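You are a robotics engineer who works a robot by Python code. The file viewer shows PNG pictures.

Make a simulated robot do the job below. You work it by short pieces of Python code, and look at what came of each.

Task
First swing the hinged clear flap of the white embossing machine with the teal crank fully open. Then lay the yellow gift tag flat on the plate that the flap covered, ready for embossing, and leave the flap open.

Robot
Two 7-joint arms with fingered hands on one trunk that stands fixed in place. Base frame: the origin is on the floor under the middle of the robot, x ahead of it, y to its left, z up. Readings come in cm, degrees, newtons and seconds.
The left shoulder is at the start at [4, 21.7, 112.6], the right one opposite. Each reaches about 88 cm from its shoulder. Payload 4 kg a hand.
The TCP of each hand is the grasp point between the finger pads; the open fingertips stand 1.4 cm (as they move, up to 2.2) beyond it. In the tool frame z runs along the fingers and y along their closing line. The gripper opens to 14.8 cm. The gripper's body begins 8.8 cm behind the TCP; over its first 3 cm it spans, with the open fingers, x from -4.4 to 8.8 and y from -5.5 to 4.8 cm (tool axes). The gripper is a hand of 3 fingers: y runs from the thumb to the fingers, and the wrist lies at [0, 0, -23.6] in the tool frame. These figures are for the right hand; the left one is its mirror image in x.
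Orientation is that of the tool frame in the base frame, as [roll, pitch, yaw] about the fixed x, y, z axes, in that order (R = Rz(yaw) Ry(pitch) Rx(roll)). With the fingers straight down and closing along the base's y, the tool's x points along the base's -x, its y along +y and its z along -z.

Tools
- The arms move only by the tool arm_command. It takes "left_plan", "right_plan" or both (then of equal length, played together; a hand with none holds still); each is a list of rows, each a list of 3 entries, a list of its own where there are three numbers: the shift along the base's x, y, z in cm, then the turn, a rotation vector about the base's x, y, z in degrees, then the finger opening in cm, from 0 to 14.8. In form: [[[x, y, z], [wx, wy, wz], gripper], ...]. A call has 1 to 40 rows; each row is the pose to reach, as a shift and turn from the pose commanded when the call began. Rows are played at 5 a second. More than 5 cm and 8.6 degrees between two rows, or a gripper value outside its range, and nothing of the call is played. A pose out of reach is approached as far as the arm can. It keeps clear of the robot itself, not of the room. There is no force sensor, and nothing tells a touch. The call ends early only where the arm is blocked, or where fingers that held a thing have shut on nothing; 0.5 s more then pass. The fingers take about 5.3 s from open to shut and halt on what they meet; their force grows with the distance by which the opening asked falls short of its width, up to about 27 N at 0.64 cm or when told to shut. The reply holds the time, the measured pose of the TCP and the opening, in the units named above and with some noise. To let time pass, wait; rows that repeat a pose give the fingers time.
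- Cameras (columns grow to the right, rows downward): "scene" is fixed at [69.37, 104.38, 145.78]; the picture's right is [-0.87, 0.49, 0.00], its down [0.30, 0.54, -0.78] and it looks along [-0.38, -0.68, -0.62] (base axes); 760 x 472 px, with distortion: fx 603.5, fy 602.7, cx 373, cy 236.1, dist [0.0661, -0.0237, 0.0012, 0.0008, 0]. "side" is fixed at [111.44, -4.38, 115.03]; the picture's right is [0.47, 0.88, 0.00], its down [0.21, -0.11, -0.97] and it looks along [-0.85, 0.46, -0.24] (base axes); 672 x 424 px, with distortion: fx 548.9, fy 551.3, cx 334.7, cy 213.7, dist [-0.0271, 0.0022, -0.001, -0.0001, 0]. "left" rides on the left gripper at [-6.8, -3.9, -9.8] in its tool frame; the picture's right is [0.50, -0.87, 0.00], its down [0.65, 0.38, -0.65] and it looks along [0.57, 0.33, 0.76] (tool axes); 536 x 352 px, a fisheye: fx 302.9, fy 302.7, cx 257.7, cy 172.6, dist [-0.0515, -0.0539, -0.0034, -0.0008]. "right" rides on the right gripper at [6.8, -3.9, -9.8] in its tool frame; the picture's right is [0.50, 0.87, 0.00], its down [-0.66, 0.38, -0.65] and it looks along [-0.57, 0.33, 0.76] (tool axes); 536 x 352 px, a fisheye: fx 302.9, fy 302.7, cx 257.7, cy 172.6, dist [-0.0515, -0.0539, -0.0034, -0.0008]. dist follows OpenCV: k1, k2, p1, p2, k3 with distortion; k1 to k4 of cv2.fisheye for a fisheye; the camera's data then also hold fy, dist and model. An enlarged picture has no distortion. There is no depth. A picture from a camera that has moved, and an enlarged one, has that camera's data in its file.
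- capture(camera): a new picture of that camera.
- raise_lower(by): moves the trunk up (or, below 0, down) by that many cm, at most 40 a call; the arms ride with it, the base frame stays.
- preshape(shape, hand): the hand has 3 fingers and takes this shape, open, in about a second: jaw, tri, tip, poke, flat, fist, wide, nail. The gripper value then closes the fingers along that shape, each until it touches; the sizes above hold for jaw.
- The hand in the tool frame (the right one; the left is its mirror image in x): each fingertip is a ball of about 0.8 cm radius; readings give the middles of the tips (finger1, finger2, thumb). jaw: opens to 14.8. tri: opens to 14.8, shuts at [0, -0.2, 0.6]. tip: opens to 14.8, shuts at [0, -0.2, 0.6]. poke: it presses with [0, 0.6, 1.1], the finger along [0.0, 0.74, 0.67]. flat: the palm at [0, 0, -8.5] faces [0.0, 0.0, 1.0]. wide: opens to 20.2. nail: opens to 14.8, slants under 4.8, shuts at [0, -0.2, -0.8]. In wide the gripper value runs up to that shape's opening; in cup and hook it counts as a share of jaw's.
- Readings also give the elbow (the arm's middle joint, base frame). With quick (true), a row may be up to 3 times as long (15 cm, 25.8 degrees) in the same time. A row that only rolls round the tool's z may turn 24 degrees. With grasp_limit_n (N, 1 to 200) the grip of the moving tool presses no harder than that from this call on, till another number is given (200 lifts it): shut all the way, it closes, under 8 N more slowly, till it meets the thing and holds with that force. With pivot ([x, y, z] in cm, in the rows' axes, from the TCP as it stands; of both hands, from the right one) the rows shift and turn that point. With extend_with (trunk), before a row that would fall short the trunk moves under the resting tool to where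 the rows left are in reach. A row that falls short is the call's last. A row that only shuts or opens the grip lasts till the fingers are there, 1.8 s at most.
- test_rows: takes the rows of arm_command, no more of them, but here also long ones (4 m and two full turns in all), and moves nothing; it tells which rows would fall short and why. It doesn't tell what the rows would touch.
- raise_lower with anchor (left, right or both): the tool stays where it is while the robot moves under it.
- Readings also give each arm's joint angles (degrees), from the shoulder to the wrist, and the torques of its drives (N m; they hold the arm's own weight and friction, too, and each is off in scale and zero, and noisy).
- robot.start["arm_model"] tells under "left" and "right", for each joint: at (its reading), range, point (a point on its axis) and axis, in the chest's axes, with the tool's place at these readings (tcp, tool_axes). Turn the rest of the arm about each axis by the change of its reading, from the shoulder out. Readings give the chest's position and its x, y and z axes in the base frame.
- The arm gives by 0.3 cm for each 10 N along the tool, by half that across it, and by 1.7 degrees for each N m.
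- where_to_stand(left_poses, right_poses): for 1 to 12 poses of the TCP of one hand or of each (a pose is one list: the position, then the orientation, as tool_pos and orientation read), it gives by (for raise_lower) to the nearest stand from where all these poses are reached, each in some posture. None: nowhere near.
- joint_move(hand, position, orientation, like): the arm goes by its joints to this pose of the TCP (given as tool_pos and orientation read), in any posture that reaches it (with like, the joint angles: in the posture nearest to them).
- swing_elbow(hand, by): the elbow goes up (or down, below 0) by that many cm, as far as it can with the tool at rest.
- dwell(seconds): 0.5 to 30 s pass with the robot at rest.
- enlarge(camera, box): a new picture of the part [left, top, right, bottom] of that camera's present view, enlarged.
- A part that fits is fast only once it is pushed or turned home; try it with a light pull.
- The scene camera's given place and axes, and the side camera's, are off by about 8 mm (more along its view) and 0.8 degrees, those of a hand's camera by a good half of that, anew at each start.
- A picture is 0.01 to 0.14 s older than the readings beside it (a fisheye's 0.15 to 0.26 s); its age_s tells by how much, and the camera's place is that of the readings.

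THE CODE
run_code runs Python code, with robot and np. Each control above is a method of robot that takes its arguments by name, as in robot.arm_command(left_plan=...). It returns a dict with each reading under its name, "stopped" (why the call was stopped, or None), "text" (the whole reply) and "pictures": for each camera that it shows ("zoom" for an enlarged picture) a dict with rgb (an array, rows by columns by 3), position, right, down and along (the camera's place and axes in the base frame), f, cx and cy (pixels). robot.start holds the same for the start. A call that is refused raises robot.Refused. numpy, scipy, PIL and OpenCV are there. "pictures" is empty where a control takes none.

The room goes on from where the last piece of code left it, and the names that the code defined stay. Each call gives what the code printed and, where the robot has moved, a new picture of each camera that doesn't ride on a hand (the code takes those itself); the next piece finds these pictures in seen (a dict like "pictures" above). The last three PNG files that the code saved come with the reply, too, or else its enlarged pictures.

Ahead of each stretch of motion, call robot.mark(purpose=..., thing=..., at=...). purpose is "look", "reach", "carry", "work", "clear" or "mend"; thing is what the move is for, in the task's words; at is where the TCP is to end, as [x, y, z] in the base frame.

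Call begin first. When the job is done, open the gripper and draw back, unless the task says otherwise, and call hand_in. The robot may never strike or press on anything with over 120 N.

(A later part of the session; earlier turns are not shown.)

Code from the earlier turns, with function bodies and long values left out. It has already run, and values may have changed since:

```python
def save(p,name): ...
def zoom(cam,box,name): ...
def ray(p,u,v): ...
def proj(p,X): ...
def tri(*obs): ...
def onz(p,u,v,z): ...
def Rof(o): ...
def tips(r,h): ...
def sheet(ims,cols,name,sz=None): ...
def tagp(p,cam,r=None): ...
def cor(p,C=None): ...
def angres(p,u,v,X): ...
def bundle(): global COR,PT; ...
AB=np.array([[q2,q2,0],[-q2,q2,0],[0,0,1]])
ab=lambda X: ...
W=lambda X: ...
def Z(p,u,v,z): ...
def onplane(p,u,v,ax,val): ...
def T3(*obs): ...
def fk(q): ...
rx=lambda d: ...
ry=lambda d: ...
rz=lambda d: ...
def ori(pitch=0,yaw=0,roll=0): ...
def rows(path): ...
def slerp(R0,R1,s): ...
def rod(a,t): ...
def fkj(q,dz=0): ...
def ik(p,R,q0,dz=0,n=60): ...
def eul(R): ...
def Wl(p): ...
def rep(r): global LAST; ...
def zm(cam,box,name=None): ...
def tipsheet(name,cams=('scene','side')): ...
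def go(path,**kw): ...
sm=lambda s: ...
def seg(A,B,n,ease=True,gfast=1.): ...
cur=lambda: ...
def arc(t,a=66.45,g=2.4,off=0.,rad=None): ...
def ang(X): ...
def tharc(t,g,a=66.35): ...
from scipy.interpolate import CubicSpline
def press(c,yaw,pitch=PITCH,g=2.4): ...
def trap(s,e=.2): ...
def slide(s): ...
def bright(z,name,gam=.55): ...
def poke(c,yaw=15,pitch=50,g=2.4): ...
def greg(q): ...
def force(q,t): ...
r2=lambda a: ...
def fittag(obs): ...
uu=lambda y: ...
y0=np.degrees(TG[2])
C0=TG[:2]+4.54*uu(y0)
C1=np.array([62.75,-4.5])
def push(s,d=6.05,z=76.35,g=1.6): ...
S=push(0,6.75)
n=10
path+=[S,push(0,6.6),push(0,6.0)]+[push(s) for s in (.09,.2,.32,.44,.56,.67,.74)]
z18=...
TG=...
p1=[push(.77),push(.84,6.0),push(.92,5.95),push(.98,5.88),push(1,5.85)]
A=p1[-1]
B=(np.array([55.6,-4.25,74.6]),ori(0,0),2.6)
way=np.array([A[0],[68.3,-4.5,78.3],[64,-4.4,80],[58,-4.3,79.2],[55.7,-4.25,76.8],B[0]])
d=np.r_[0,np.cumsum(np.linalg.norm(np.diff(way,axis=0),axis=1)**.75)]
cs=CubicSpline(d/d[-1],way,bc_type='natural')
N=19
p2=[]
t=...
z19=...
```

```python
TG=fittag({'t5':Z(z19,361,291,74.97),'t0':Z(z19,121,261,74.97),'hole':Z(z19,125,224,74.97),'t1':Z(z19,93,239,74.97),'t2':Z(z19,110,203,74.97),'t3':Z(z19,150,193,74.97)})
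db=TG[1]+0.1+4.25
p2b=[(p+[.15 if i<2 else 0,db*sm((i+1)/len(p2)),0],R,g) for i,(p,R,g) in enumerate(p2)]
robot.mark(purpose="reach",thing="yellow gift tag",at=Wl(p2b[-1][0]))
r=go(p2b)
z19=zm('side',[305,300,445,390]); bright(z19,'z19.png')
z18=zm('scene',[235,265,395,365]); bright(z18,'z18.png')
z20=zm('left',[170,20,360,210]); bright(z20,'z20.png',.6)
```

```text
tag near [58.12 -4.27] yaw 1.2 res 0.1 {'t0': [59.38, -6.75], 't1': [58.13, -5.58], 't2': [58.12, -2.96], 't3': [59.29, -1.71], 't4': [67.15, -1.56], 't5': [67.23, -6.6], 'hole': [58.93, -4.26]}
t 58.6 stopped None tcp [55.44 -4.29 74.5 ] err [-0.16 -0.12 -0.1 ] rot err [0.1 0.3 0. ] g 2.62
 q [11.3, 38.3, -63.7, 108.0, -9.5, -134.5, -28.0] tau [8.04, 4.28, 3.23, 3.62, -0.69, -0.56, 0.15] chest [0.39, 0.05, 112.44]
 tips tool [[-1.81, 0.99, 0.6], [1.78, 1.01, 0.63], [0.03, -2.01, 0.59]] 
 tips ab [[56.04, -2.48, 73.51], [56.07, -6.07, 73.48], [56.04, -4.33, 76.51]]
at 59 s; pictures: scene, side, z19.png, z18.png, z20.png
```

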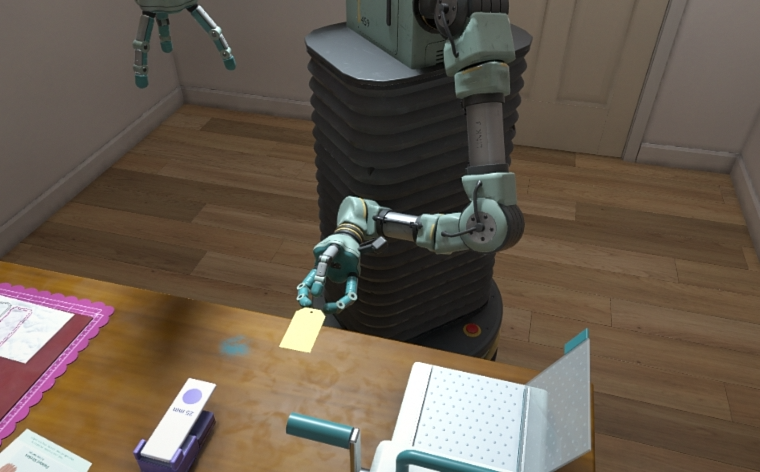

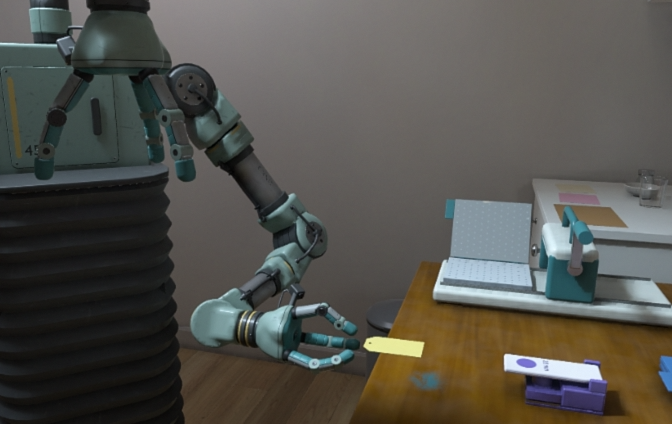

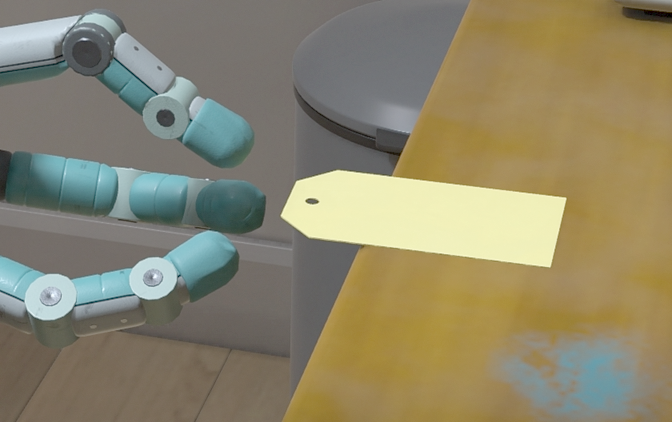

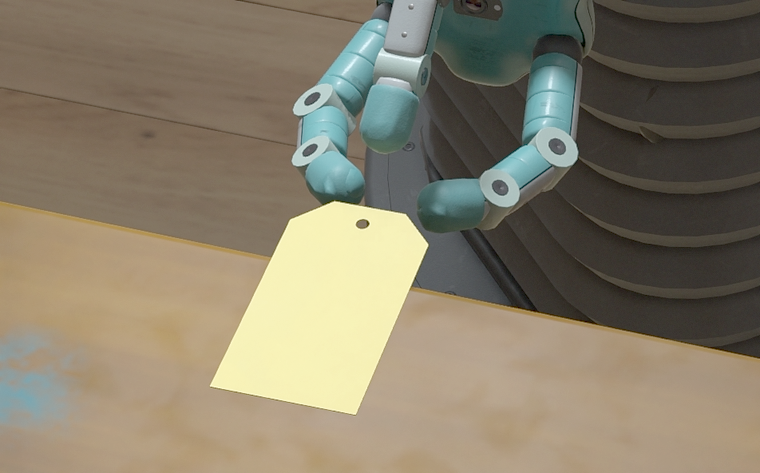

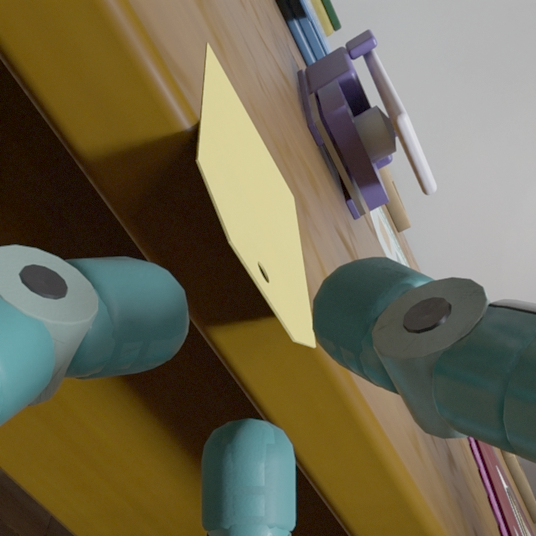

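```python
O={'hole':[(z19,312,201),(z18,362,224),(z20,264,272)],'t1':[(z19,281,216),(z18,334,201),(z20,295,342)],'t2':[(z19,297,180),(z18,405,213),(z20,229,241)],
't0':[(z19,308,238),(z18,290,219),(z20,316,348)],'t3':[(z19,337,170),(z18,429,245),(z20,197,159)],'t4':[(z19,566,197),(z18,356,414),(z20,208,41)],'t5':[(z19,551,267),(z18,210,386),(z20,294,198)]}
for k,o in O.items(): print(k,T3(*o[:2])[0],*T3(*o),onplane(*o[2],0,T3(*o[:2])[0][0]))
print('tips',T3((z19,238,206),(z18,443,207))[0],T3((z19,211,259),(z18,338,182))[0],T3((z19,226,139),(z18,386,127))[0])
print('table front (hand cam, corners of the shadow)',[Z(z20,*uv,74.3) for uv in [(100,50),(230,250)]])
print('edge side',[Z(z19,*uv,74.94) for uv in [(393,176),(360,247)]],'scene',[Z(z18,*uv,74.94) for uv in [(270,256),(412,287)]])
```

```text
hole [58.98 -4.31 74.97] [58.98 -4.33 74.99] [0.04 0.06 0.03] [58.98 -4.34 75.01]
t1 [58.21 -5.64 74.97] [58.2  -5.68 74.98] [0.03 0.05 0.05] [58.21 -5.75 74.98]
t2 [58.15 -3.03 75.02] [58.13 -3.02 74.99] [0.05 0.03 0.03] [58.15 -3.03 74.95]
t0 [59.4  -6.83 74.94] [59.41 -6.86 74.98] [0.02 0.06 0.05] [59.4  -6.89 75.01]
t3 [59.28 -1.75 74.94] [59.29 -1.74 74.96] [0.05 0.06 0.02] [59.28 -1.72 74.98]
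t4 [67.09 -1.54 74.98] [67.11 -1.49 75.01] [0.06 0.05 0.07] [67.09 -1.42 75.06]
t5 [67.26 -6.56 74.99] [67.27 -6.56 75.01] [0.02 0.02 0.03] [67.26 -6.56 75.04]
tips [55.97 -2.45 73.42] [56.01 -6.46 73.52] [55.99 -4.38 76.84]
table front (hand cam, corners of the shadow) [array([60.1 ,  0.64, 74.3 ]), array([60.26, -4.1 , 74.3 ])]
edge side [array([61.16, -1.57, 74.94]), array([61.13, -6.91, 74.94])] scene [array([61.27, -6.84, 74.94]), array([61.35, -1.66, 74.94])]
at 59 s; pictures: none, as the robot has not moved
```

```python
A=cur(); B=(np.array([59.15,A[0][1]+0.05,74.8]),ori(0,0.5),2.6)
path=seg(A,B,6)+[(B[0],B[1],0.0)]
robot.mark(purpose="reach",thing="yellow gift tag",at=Wl(B[0]))
r=go(path,grasp_limit_n=8); print(r['text'][-300:])
z19=zm('side',[325,305,445,380]); bright(z19,'z19.png')
z18=zm('scene',[245,275,375,360]); bright(z18,'z18.png')
z20=zm('left',[170,40,360,230]); bright(z20,'z20.png',.6)
```

```text
t 61.8 stopped None tcp [59.02 -4.06 74.78] err [-0.13  0.06 -0.02] rot err [ 0.1 -0.2 -0. ] g 0.05
 q [14.5, 40.6, -63.4, 104.9, -8.4, -129.9, -28.4] tau [7.79, 5.63, 3.48, 3.68, -0.68, -0.66, 0.19] chest [0.4, 0.06, 112.44]
 tips tool [[-0.65, 0.44, 0.46], [0.59, 0.41, 0.53], [0.02, -0.78, 0.58]] 
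 tips ab [[59.47, -3.4, 74.34], [59.55, -4.64, 74.37], [59.59, -4.08, 75.56]]
97, 2.09, 5.25, -0.22, -0.19, 0.01, 0.07]
right_elbow: [38.33, -20.61, 124.47]
left joints allow a turn about the tool's z of: [180.0, -250.0]
trunk travel left (down, up): [-29.6, 20.9]
chest position: [0.4, 0.06, 112.44]
chest axes: [[1.0, 0.0, -0.0039], [0.0, 1.0, -0.0014], [0.0039, 0.0014, 1.0]]
at 62 s; pictures: scene, side, z19.png, z18.png, z20.png
```

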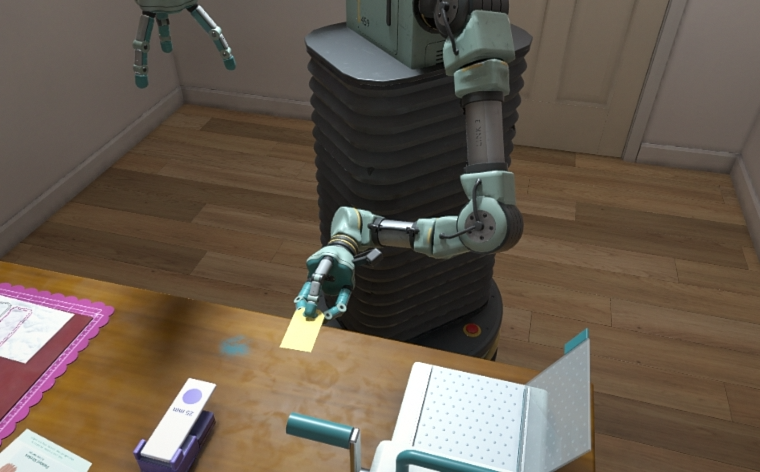

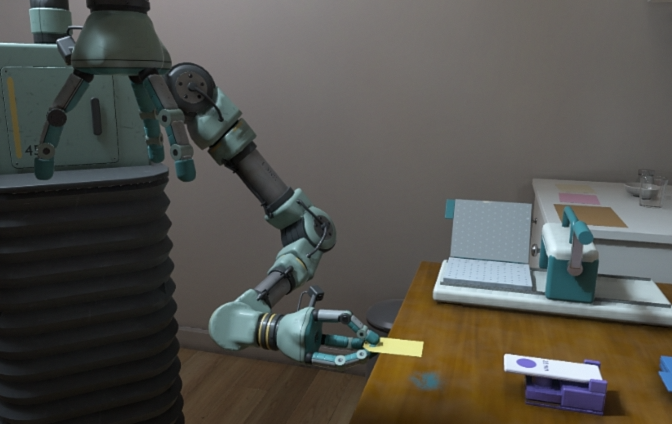

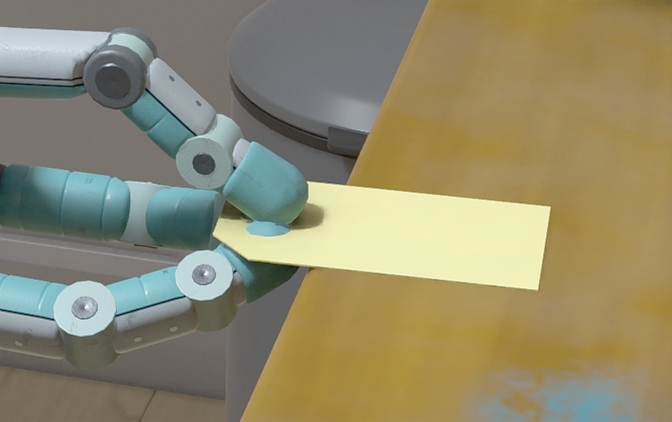

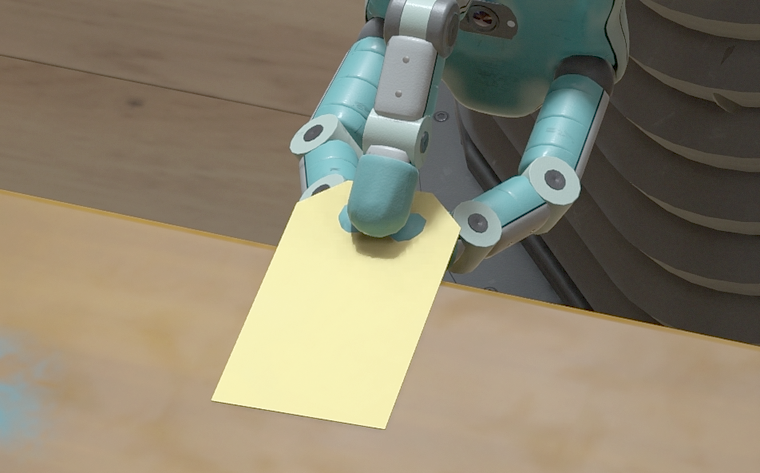

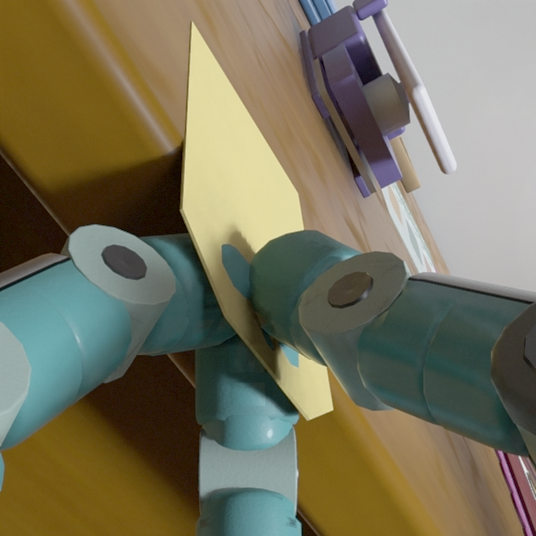

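```python
def spl(way,R0,R1,g,N,e=.25):
    way=np.array(way,float); d=np.r_[0,np.cumsum(np.linalg.norm(np.diff(way,axis=0),axis=1)**.85)]; cs=CubicSpline(d/d[-1],way,bc_type='natural')
    return [(cs(trap(i/N,e)),slerp(R0,R1,sm(i/N)),g) for i in range(1,N+1)]
A=cur()
path=spl([A[0],[59.2,-4.05,77],[60.2,-3,79.3],[62,0,81]],A[1],ori(0,0),0.0,9)
robot.mark(purpose="carry",thing="yellow gift tag",at=Wl(path[-1][0]))
r=go(path)
z19=zm('side',[345,260,485,350]); bright(z19,'z19.png')
z18=zm('scene',[245,265,395,365]); bright(z18,'z18.png')
z20=zm('left',[170,40,360,230]); bright(z20,'z20.png',.6)
```

```text
t 64.1 stopped None tcp [62.13  0.09 80.99] err [ 0.13  0.09 -0.01] rot err [0.1 0.1 0.1] g 0.04
 q [14.0, 52.3, -59.6, 117.5, -3.1, -129.6, -31.2] tau [7.1, 8.38, 4.36, 3.93, -0.66, -0.63, 0.25] chest [0.6, 0.18, 112.6]
 tips tool [[-0.65, 0.44, 0.46], [0.59, 0.41, 0.53], [0.02, -0.78, 0.58]] 
 tips ab [[62.59, 0.74, 80.55], [62.66, -0.5, 80.58], [62.71, 0.07, 81.77]]
at 64 s; pictures: scene, side, z19.png, z18.png, z20.png
```

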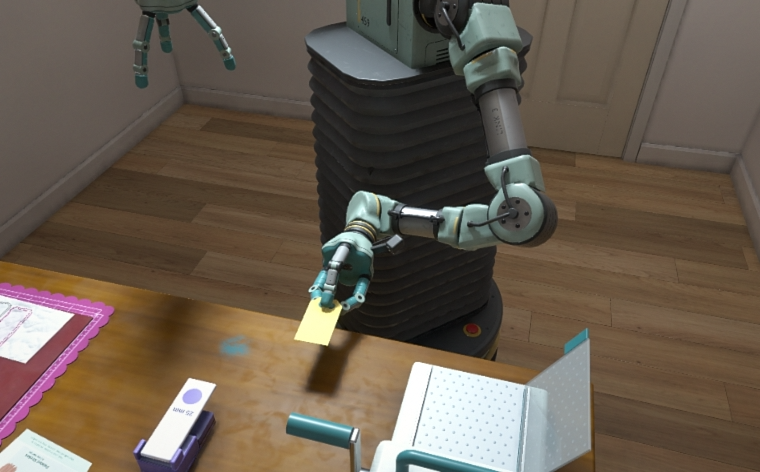

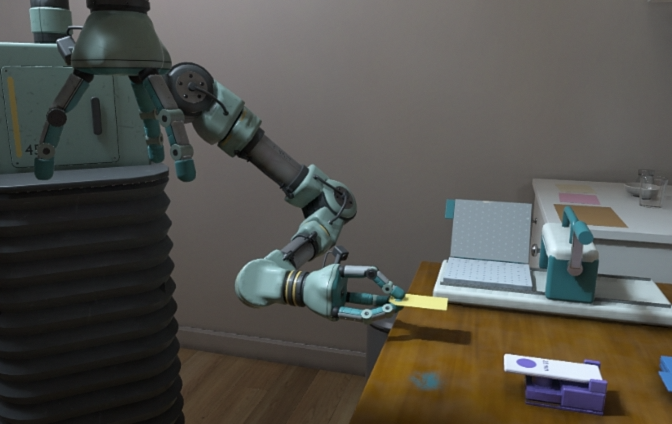

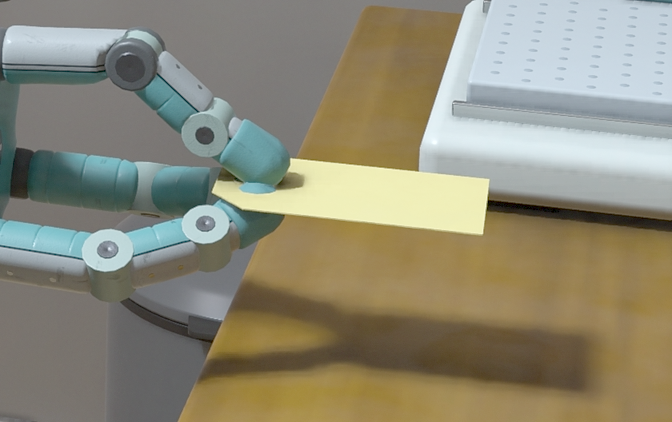

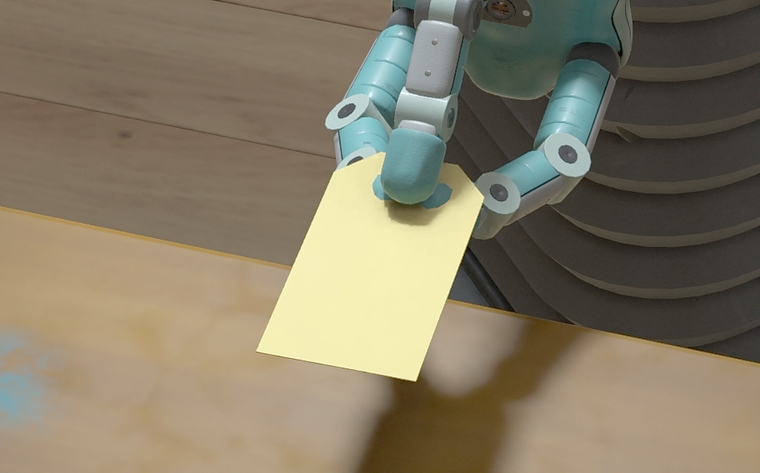

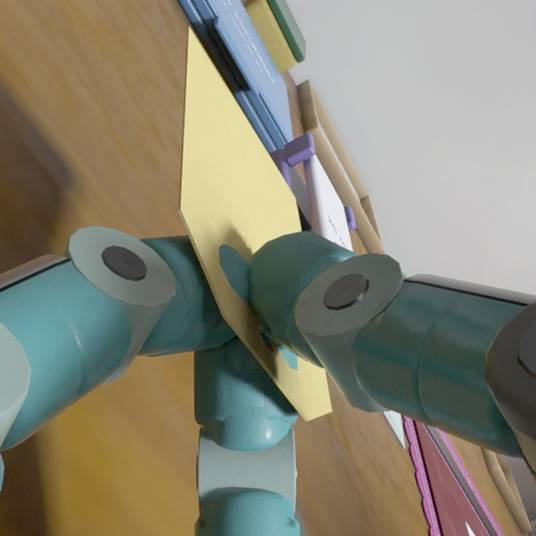

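```python
pT=ab(LAST['left_tool_pos']); RT=AB@Rof(LAST['left_orientation'])
O={'t4':[(z19,489,179),(z18,416,381),(z20,189,27)],'t5':[(z19,483,234),(z18,257,351),(z20,296,198)],'t0':[(z19,243,210),(z18,335,171),(z20,332,411)],'t3':[(z18,484,197),(z20,180,209)],
'k_mid':[(z19,108,249),(z18,347,110)]}
for k,o in O.items():
    X,e=T3(*o); print(k,X,e,'tool',RT.T@(X-pT))
zp1=zm('side',[425,240,545,315],'zp1.png'); zp2=zm('scene',[400,355,590,472],'zp2.png')
```

```text
t4 [70.07  2.65 81.12] [0.03 0.03 0.04] tool [-2.54 -0.14  7.94]
t5 [70.29 -2.41 81.21] [0.04 0.09 0.1 ] tool [ 2.52 -0.24  8.15]
t0 [62.42 -2.84 81.26] [0.1  0.14 0.18] tool [ 2.94 -0.27  0.29]
t3 [62.21  2.22 81.17] [0.07 0.07] tool [-2.12 -0.18  0.08]
k_mid [58.23 -3.94 79.77] [0.01 0.01] tool [ 4.03  1.22 -3.91]
at 64 s; pictures: zp1.png, zp2.png
```

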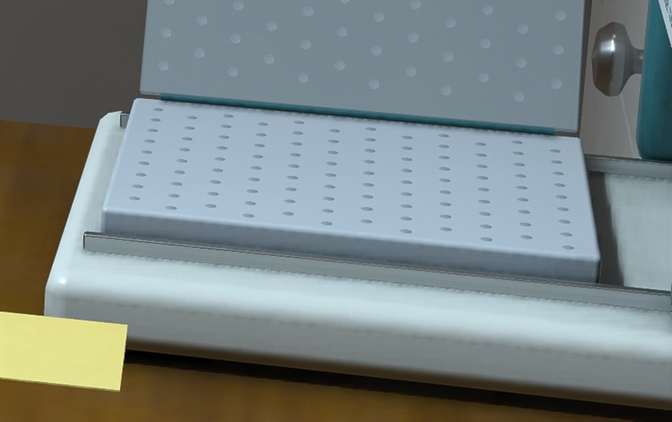

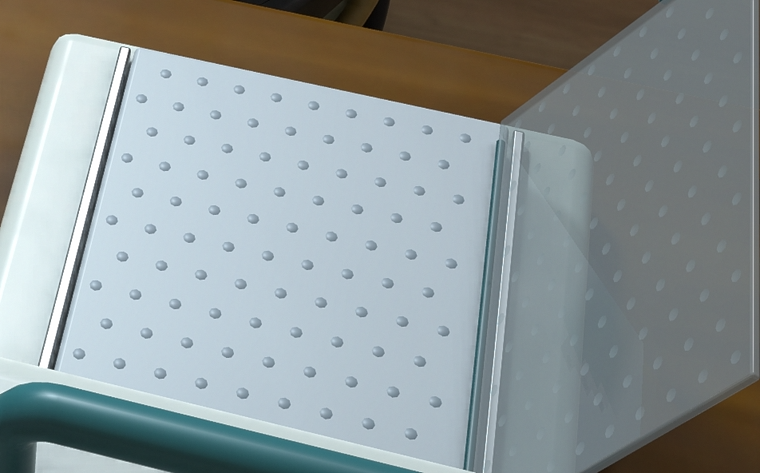

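```python
d1=T3((zp1,134,198),(zp2,166,74)); d2=T3((zp1,158,110),(zp2,466,138)); print(d1,d2)
zp=(d1[0][2]+d2[0][2])/2
print([Z(zp1,*uv,zp) for uv in [(104,208),(136,99),(579,138),(599,260)]])
ZP=zp+0.03
RP=ori(18,-2.5); PL=np.array([72.3,23.85,ZP+2.42])
A=cur()
path=spl([A[0],[63.5,7,83.3],[67,16,85],[71,22.5,84.3],PL],A[1],RP,0.0,18,e=.3)
for p,R,g in path: print(p,'far',p+R@[0,-.2,8.1],'knuckle low',(p+R@[-3.9,2.2,-4])-[0,0,1.2])
t=robot.test_rows(left_plan=rows(path+[(PL+[0,0,1.2],RP,6),(PL+[-8,0,8],RP,6)]))['text']; print(t)
if t.startswith('every') and 79.1<zp<79.7:
    robot.mark(purpose="carry",thing="yellow gift tag",at=Wl(PL))
    r=go(path)
    z19=zm('side',[405,225,545,315]); bright(z19,'z19.png',.7)
    z18=zm('scene',[385,335,595,472],'z18.png')
    z20=zm('left',[100,10,380,250]); bright(z20,'z20.png',.7)
```

```text
(array([68.95, 18.81, 79.28]), array([0.01, 0.01])) (array([68.93, 29.01, 79.24]), array([0., 0.]))
[array([68.05, 17.58, 79.26]), array([68.03, 30.05, 79.26]), array([83.83, 30.08, 79.26]), array([83.86, 17.28, 79.26])]
[62.04  0.19 81.07] far [70.14  0.19 81.25] knuckle low [58.03  4.09 77.68]
[62.14  0.77 81.27] far [70.25  0.76 81.39] knuckle low [58.13  4.68 77.92]
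[62.33  1.73 81.62] far [70.43  1.71 81.63] knuckle low [58.29  5.65 78.31]
[62.59  3.08 82.08] far [70.69  3.04 81.96] knuckle low [58.53  7.01 78.85]
[62.96  4.82 82.66] far [71.06  4.76 82.38] knuckle low [58.87  8.76 79.5 ]
[63.47  6.88 83.27] far [71.56  6.79 82.81] knuckle low [59.35 10.83 80.2 ]
[64.08  8.98 83.79] far [72.16  8.86 83.14] knuckle low [59.93 12.94 80.83]
[64.82 11.09 84.23] far [72.87 10.95 83.37] knuckle low [60.64 15.07 81.38]
[65.69 13.23 84.6 ] far [73.72 13.06 83.53] knuckle low [61.48 17.23 81.86]
[66.7  15.41 84.92] far [74.7  15.21 83.64] knuckle low [62.47 19.43 82.29]
[67.87 17.63 85.19] far [75.84 17.4  83.71] knuckle low [63.62 21.66 82.67]
[69.12 19.75 85.26] far [77.04 19.49 83.59] knuckle low [64.85 23.79 82.85]
[70.28 21.53 84.91] far [78.17 21.25 83.07] knuckle low [66.   25.59 82.6 ]
[71.13 22.66 84.13] far [78.98 22.36 82.13] knuckle low [66.84 26.73 81.9 ]
[71.68 23.27 83.18] far [79.49 22.95 81.05] knuckle low [67.38 27.34 81.02]
[72.03 23.6  82.38] far [79.81 23.28 80.15] knuckle low [67.72 27.69 80.28]
[72.23 23.79 81.88] far [80.   23.45 79.59] knuckle low [67.92 27.88 79.81]
[72.3  23.85 81.71] far [80.06 23.51 79.4 ] knuckle low [67.99 27.94 79.66]
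every row is in reach
left fingertips at the last pose, as now bent (base frame): [[28.4, 63.0, 89.2], [29.3, 62.2, 89.1], [29.2, 62.9, 90.3]]
t 68.1 stopped None tcp [72.21 23.84 81.59] err [-0.09 -0.01 -0.12] rot err [-0.3  -0.09 -0.1 ] g 0.05
 q [-6.0, 96.4, -58.1, 113.1, -6.0, -82.3, -7.8] tau [4.33, 15.31, 3.96, -0.26, -0.3, -0.55, 0.13] chest [0.33, 0.3, 112.5]
 tips tool [[-0.65, 0.44, 0.46], [0.54, 0.41, 0.48], [0.02, -0.78, 0.58]] 
 tips ab [[72.54, 24.48, 81.03], [72.52, 23.29, 81.06], [73.0, 23.79, 82.15]]
at 68 s; pictures: scene, side, z19.png, z18.png, z20.png
```

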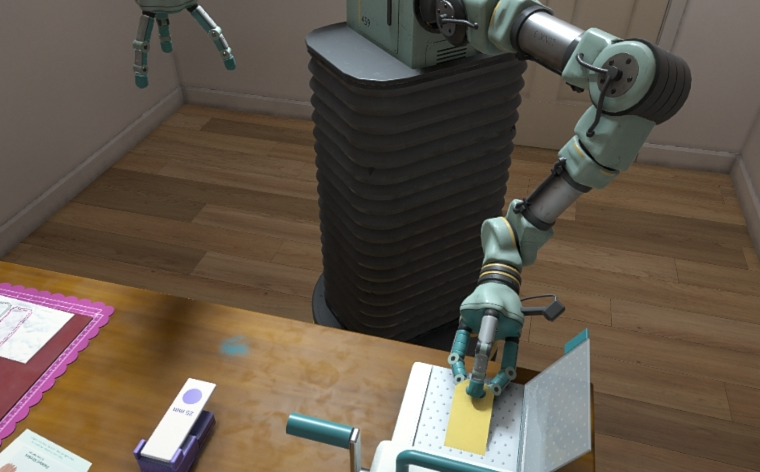

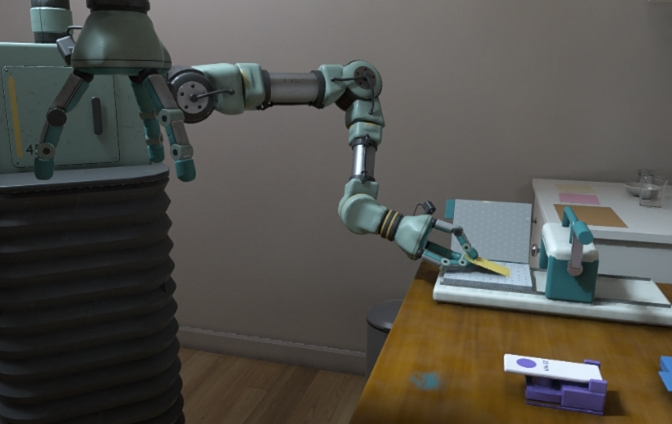

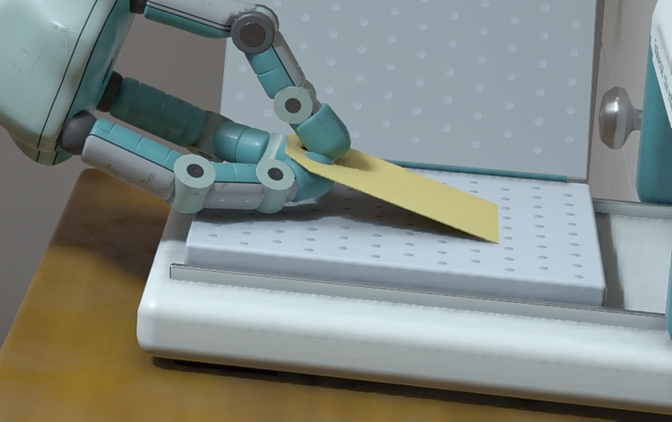

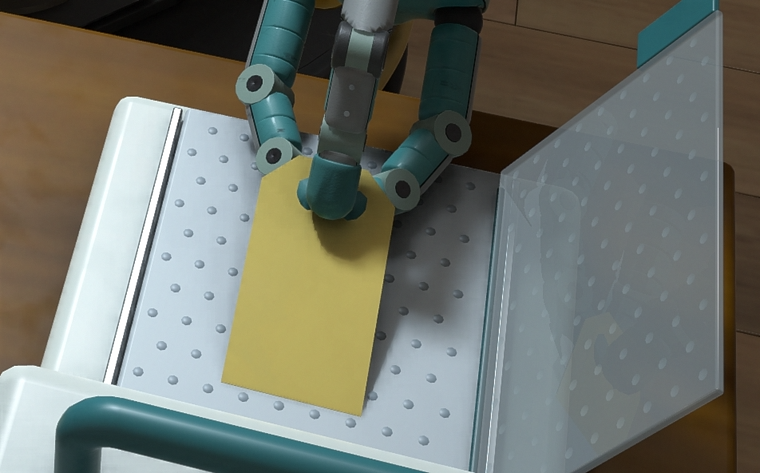

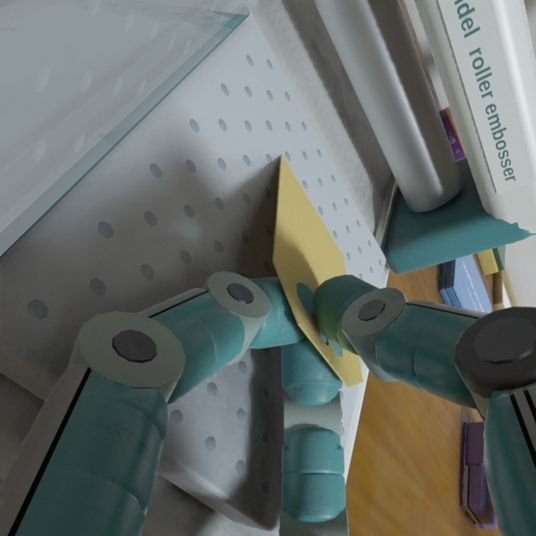

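```python
path=[]
for g in np.r_[1.2,1.3,np.arange(1.7,6.3,.45)]:
    r_=g/2+.8; dz=np.interp(r_,[.8,1.93,3,3.9],[0,.27,.7,1.2]); path.append((PL+[0,0,dz],RP,float(g)))
path=path[:1]+path[2:]
robot.mark(purpose="clear",thing="yellow gift tag",at=Wl(path[-1][0]))
r=go(path)
z19=zm('side',[405,225,545,315]); bright(z19,'z19.png',.7)
z18=zm('scene',[385,335,595,472],'z18.png')
z20=zm('left',[100,10,380,290]); bright(z20,'z20.png',.7)
```

```text
t 72.9 stopped None tcp [72.34 23.67 82.93] err [ 0.04 -0.18  0.02] rot err [-0.3  -0.09 -0.1 ] g 6.11
 q [-5.5, 98.4, -58.1, 114.8, -4.9, -82.3, -7.8] tau [3.57, 15.42, 3.14, 0.49, -0.4, -0.73, 0.17] chest [0.33, 0.3, 112.5]
 tips tool [[-3.36, 1.94, 0.6], [3.36, 1.91, 0.58], [-0.03, -3.9, 0.58]] 
 tips ab [[72.47, 27.01, 80.88], [72.16, 20.3, 80.95], [74.1, 23.64, 86.46]]
at 73 s; pictures: scene, side, z19.png, z18.png, z20.png
```

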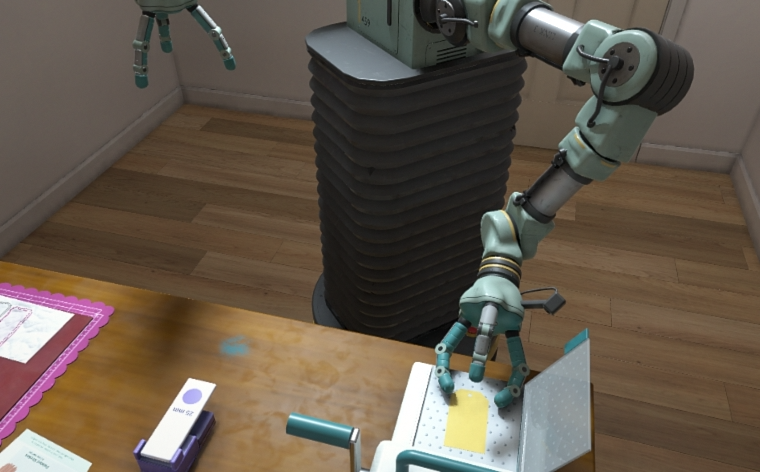

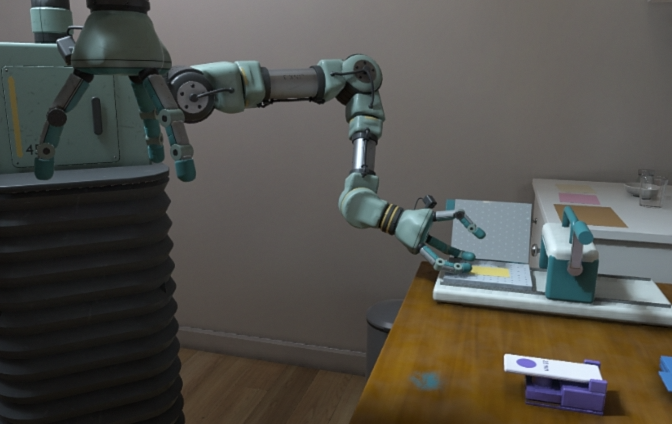

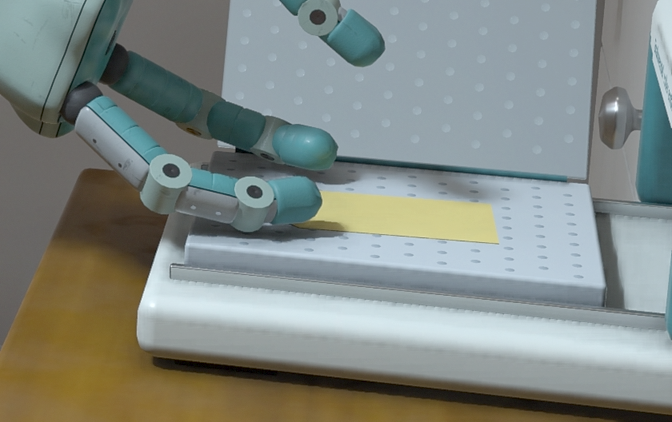

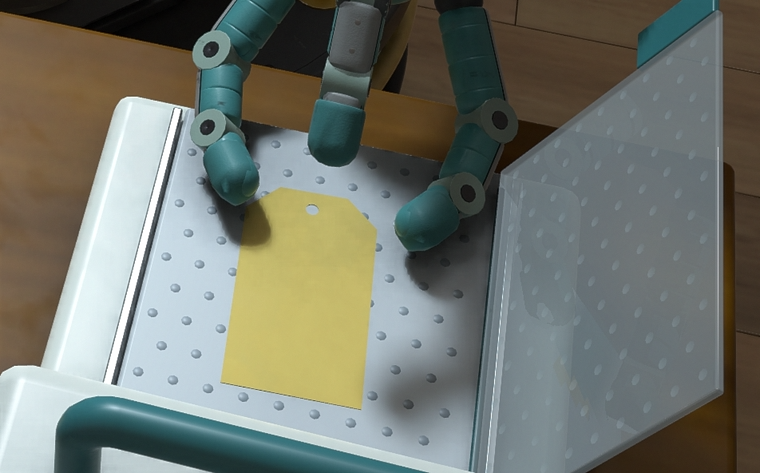

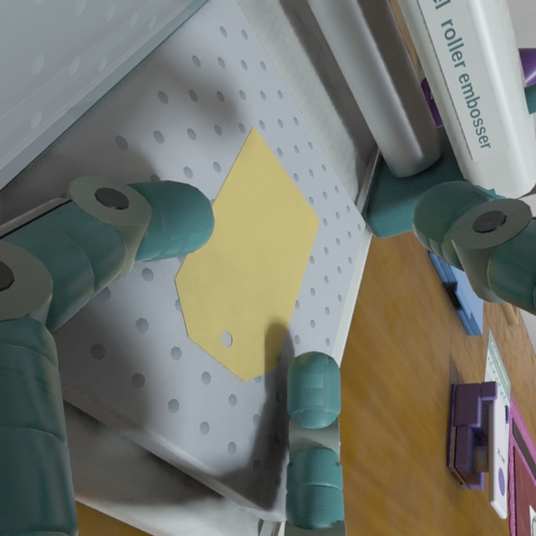

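```python
A=cur()
path=spl([A[0],[70.8,23.3,86],[66.5,22.5,90.5],[60,22,94]],A[1],ori(3,-8),0,17,e=.3)
path=[(p,R,float(np.interp(i,[1,16],[A[2],14.8]))) for i,(p,R,g) in enumerate(path)]
t=robot.test_rows(left_plan=rows(path))['text']; print(t)
if t.startswith('every'):
    robot.mark(purpose="clear",thing="yellow gift tag",at=Wl(path[-1][0]))
    r=go(path)
    z19=zm('side',[400,170,580,300],'z19.png')
    z18=zm('scene',[385,315,615,472],'z18.png')
    for k in ('railA','railB','hinge0'): print(k,proj(cor(z18),PT[k]),proj(cor(z19),PT[k]))
```

```text
every row is in reach
left fingertips at the last pose, as now bent (base frame): [[25.2, 61.0, 92.1], [29.3, 55.6, 92.1], [27.5, 58.5, 97.9]]
t 76.8 stopped None tcp [60.01 22.04 94.08] err [0.01 0.04 0.08] rot err [-0.07  0.21 -0.1 ] g 14.8
 q [1.5, 105.5, -81.8, 141.5, -4.3, -129.3, 13.1] tau [2.33, 13.78, 1.64, 2.14, -0.32, -0.79, 0.19] chest [0.3, 0.28, 112.5]
 tips tool [[-7.13, 4.08, 0.6], [7.07, 4.06, 0.62], [-0.03, -8.17, 0.64]] 
 tips ab [[61.38, 29.04, 89.96], [59.4, 14.98, 90.0], [61.1, 21.93, 102.2]]
railA [[173.8  155.03]] [[172.39 362.33]]
railB [[470.64 217.32]] [[193.64 291.2 ]]
hinge0 [[456.52 224.47]] [[217.14 279.6 ]]
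at 77 s; pictures: scene, side, z19.png, z18.png
```

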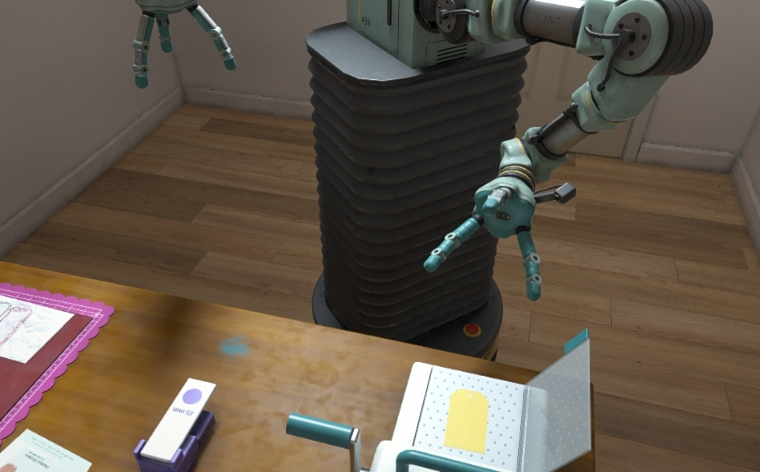

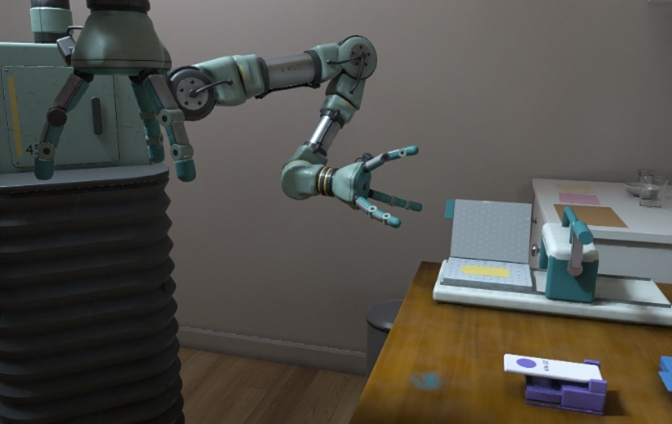

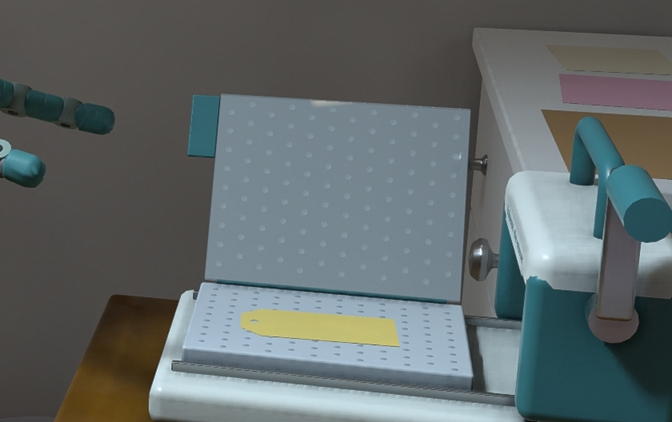

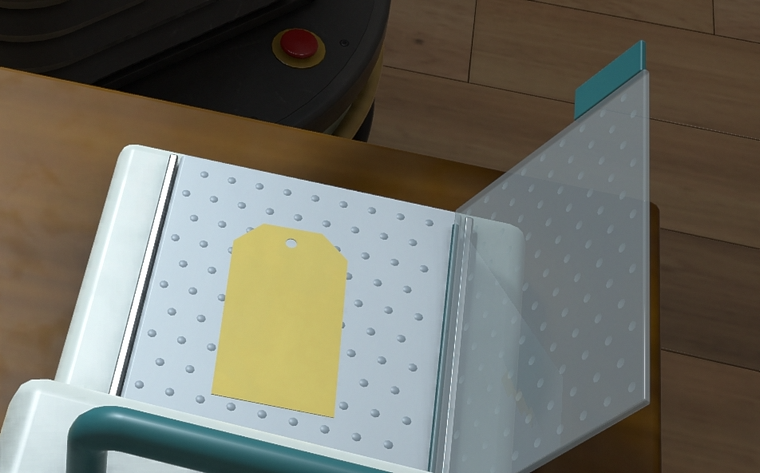

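```python
for k,o in {'hole':[(z18,291,243),(z19,254,321)],'t5':[(z18,212,394),(z19,400,346)],'t4':[(z18,334,417),(z19,396,319)],'t0':[(z18,233,239),(z19,262,337)]}.items(): print(k,*T3(*o))
print('flap',ang(T3((z18,648,70),(z19,222,94))[0]))
```

```text
hole [71.71 23.21 79.32] [0.01 0.01]
t5 [80.06 21.2  79.33] [0.02 0.02]
t4 [79.86 26.15 79.35] [0.07 0.07]
t0 [72.25 20.68 79.28] [0.07 0.07]
flap (118.4, 12.62)
at 77 s; pictures: none, as the robot has not moved
```

Request:
hand_in()

```text
Handed in.
```

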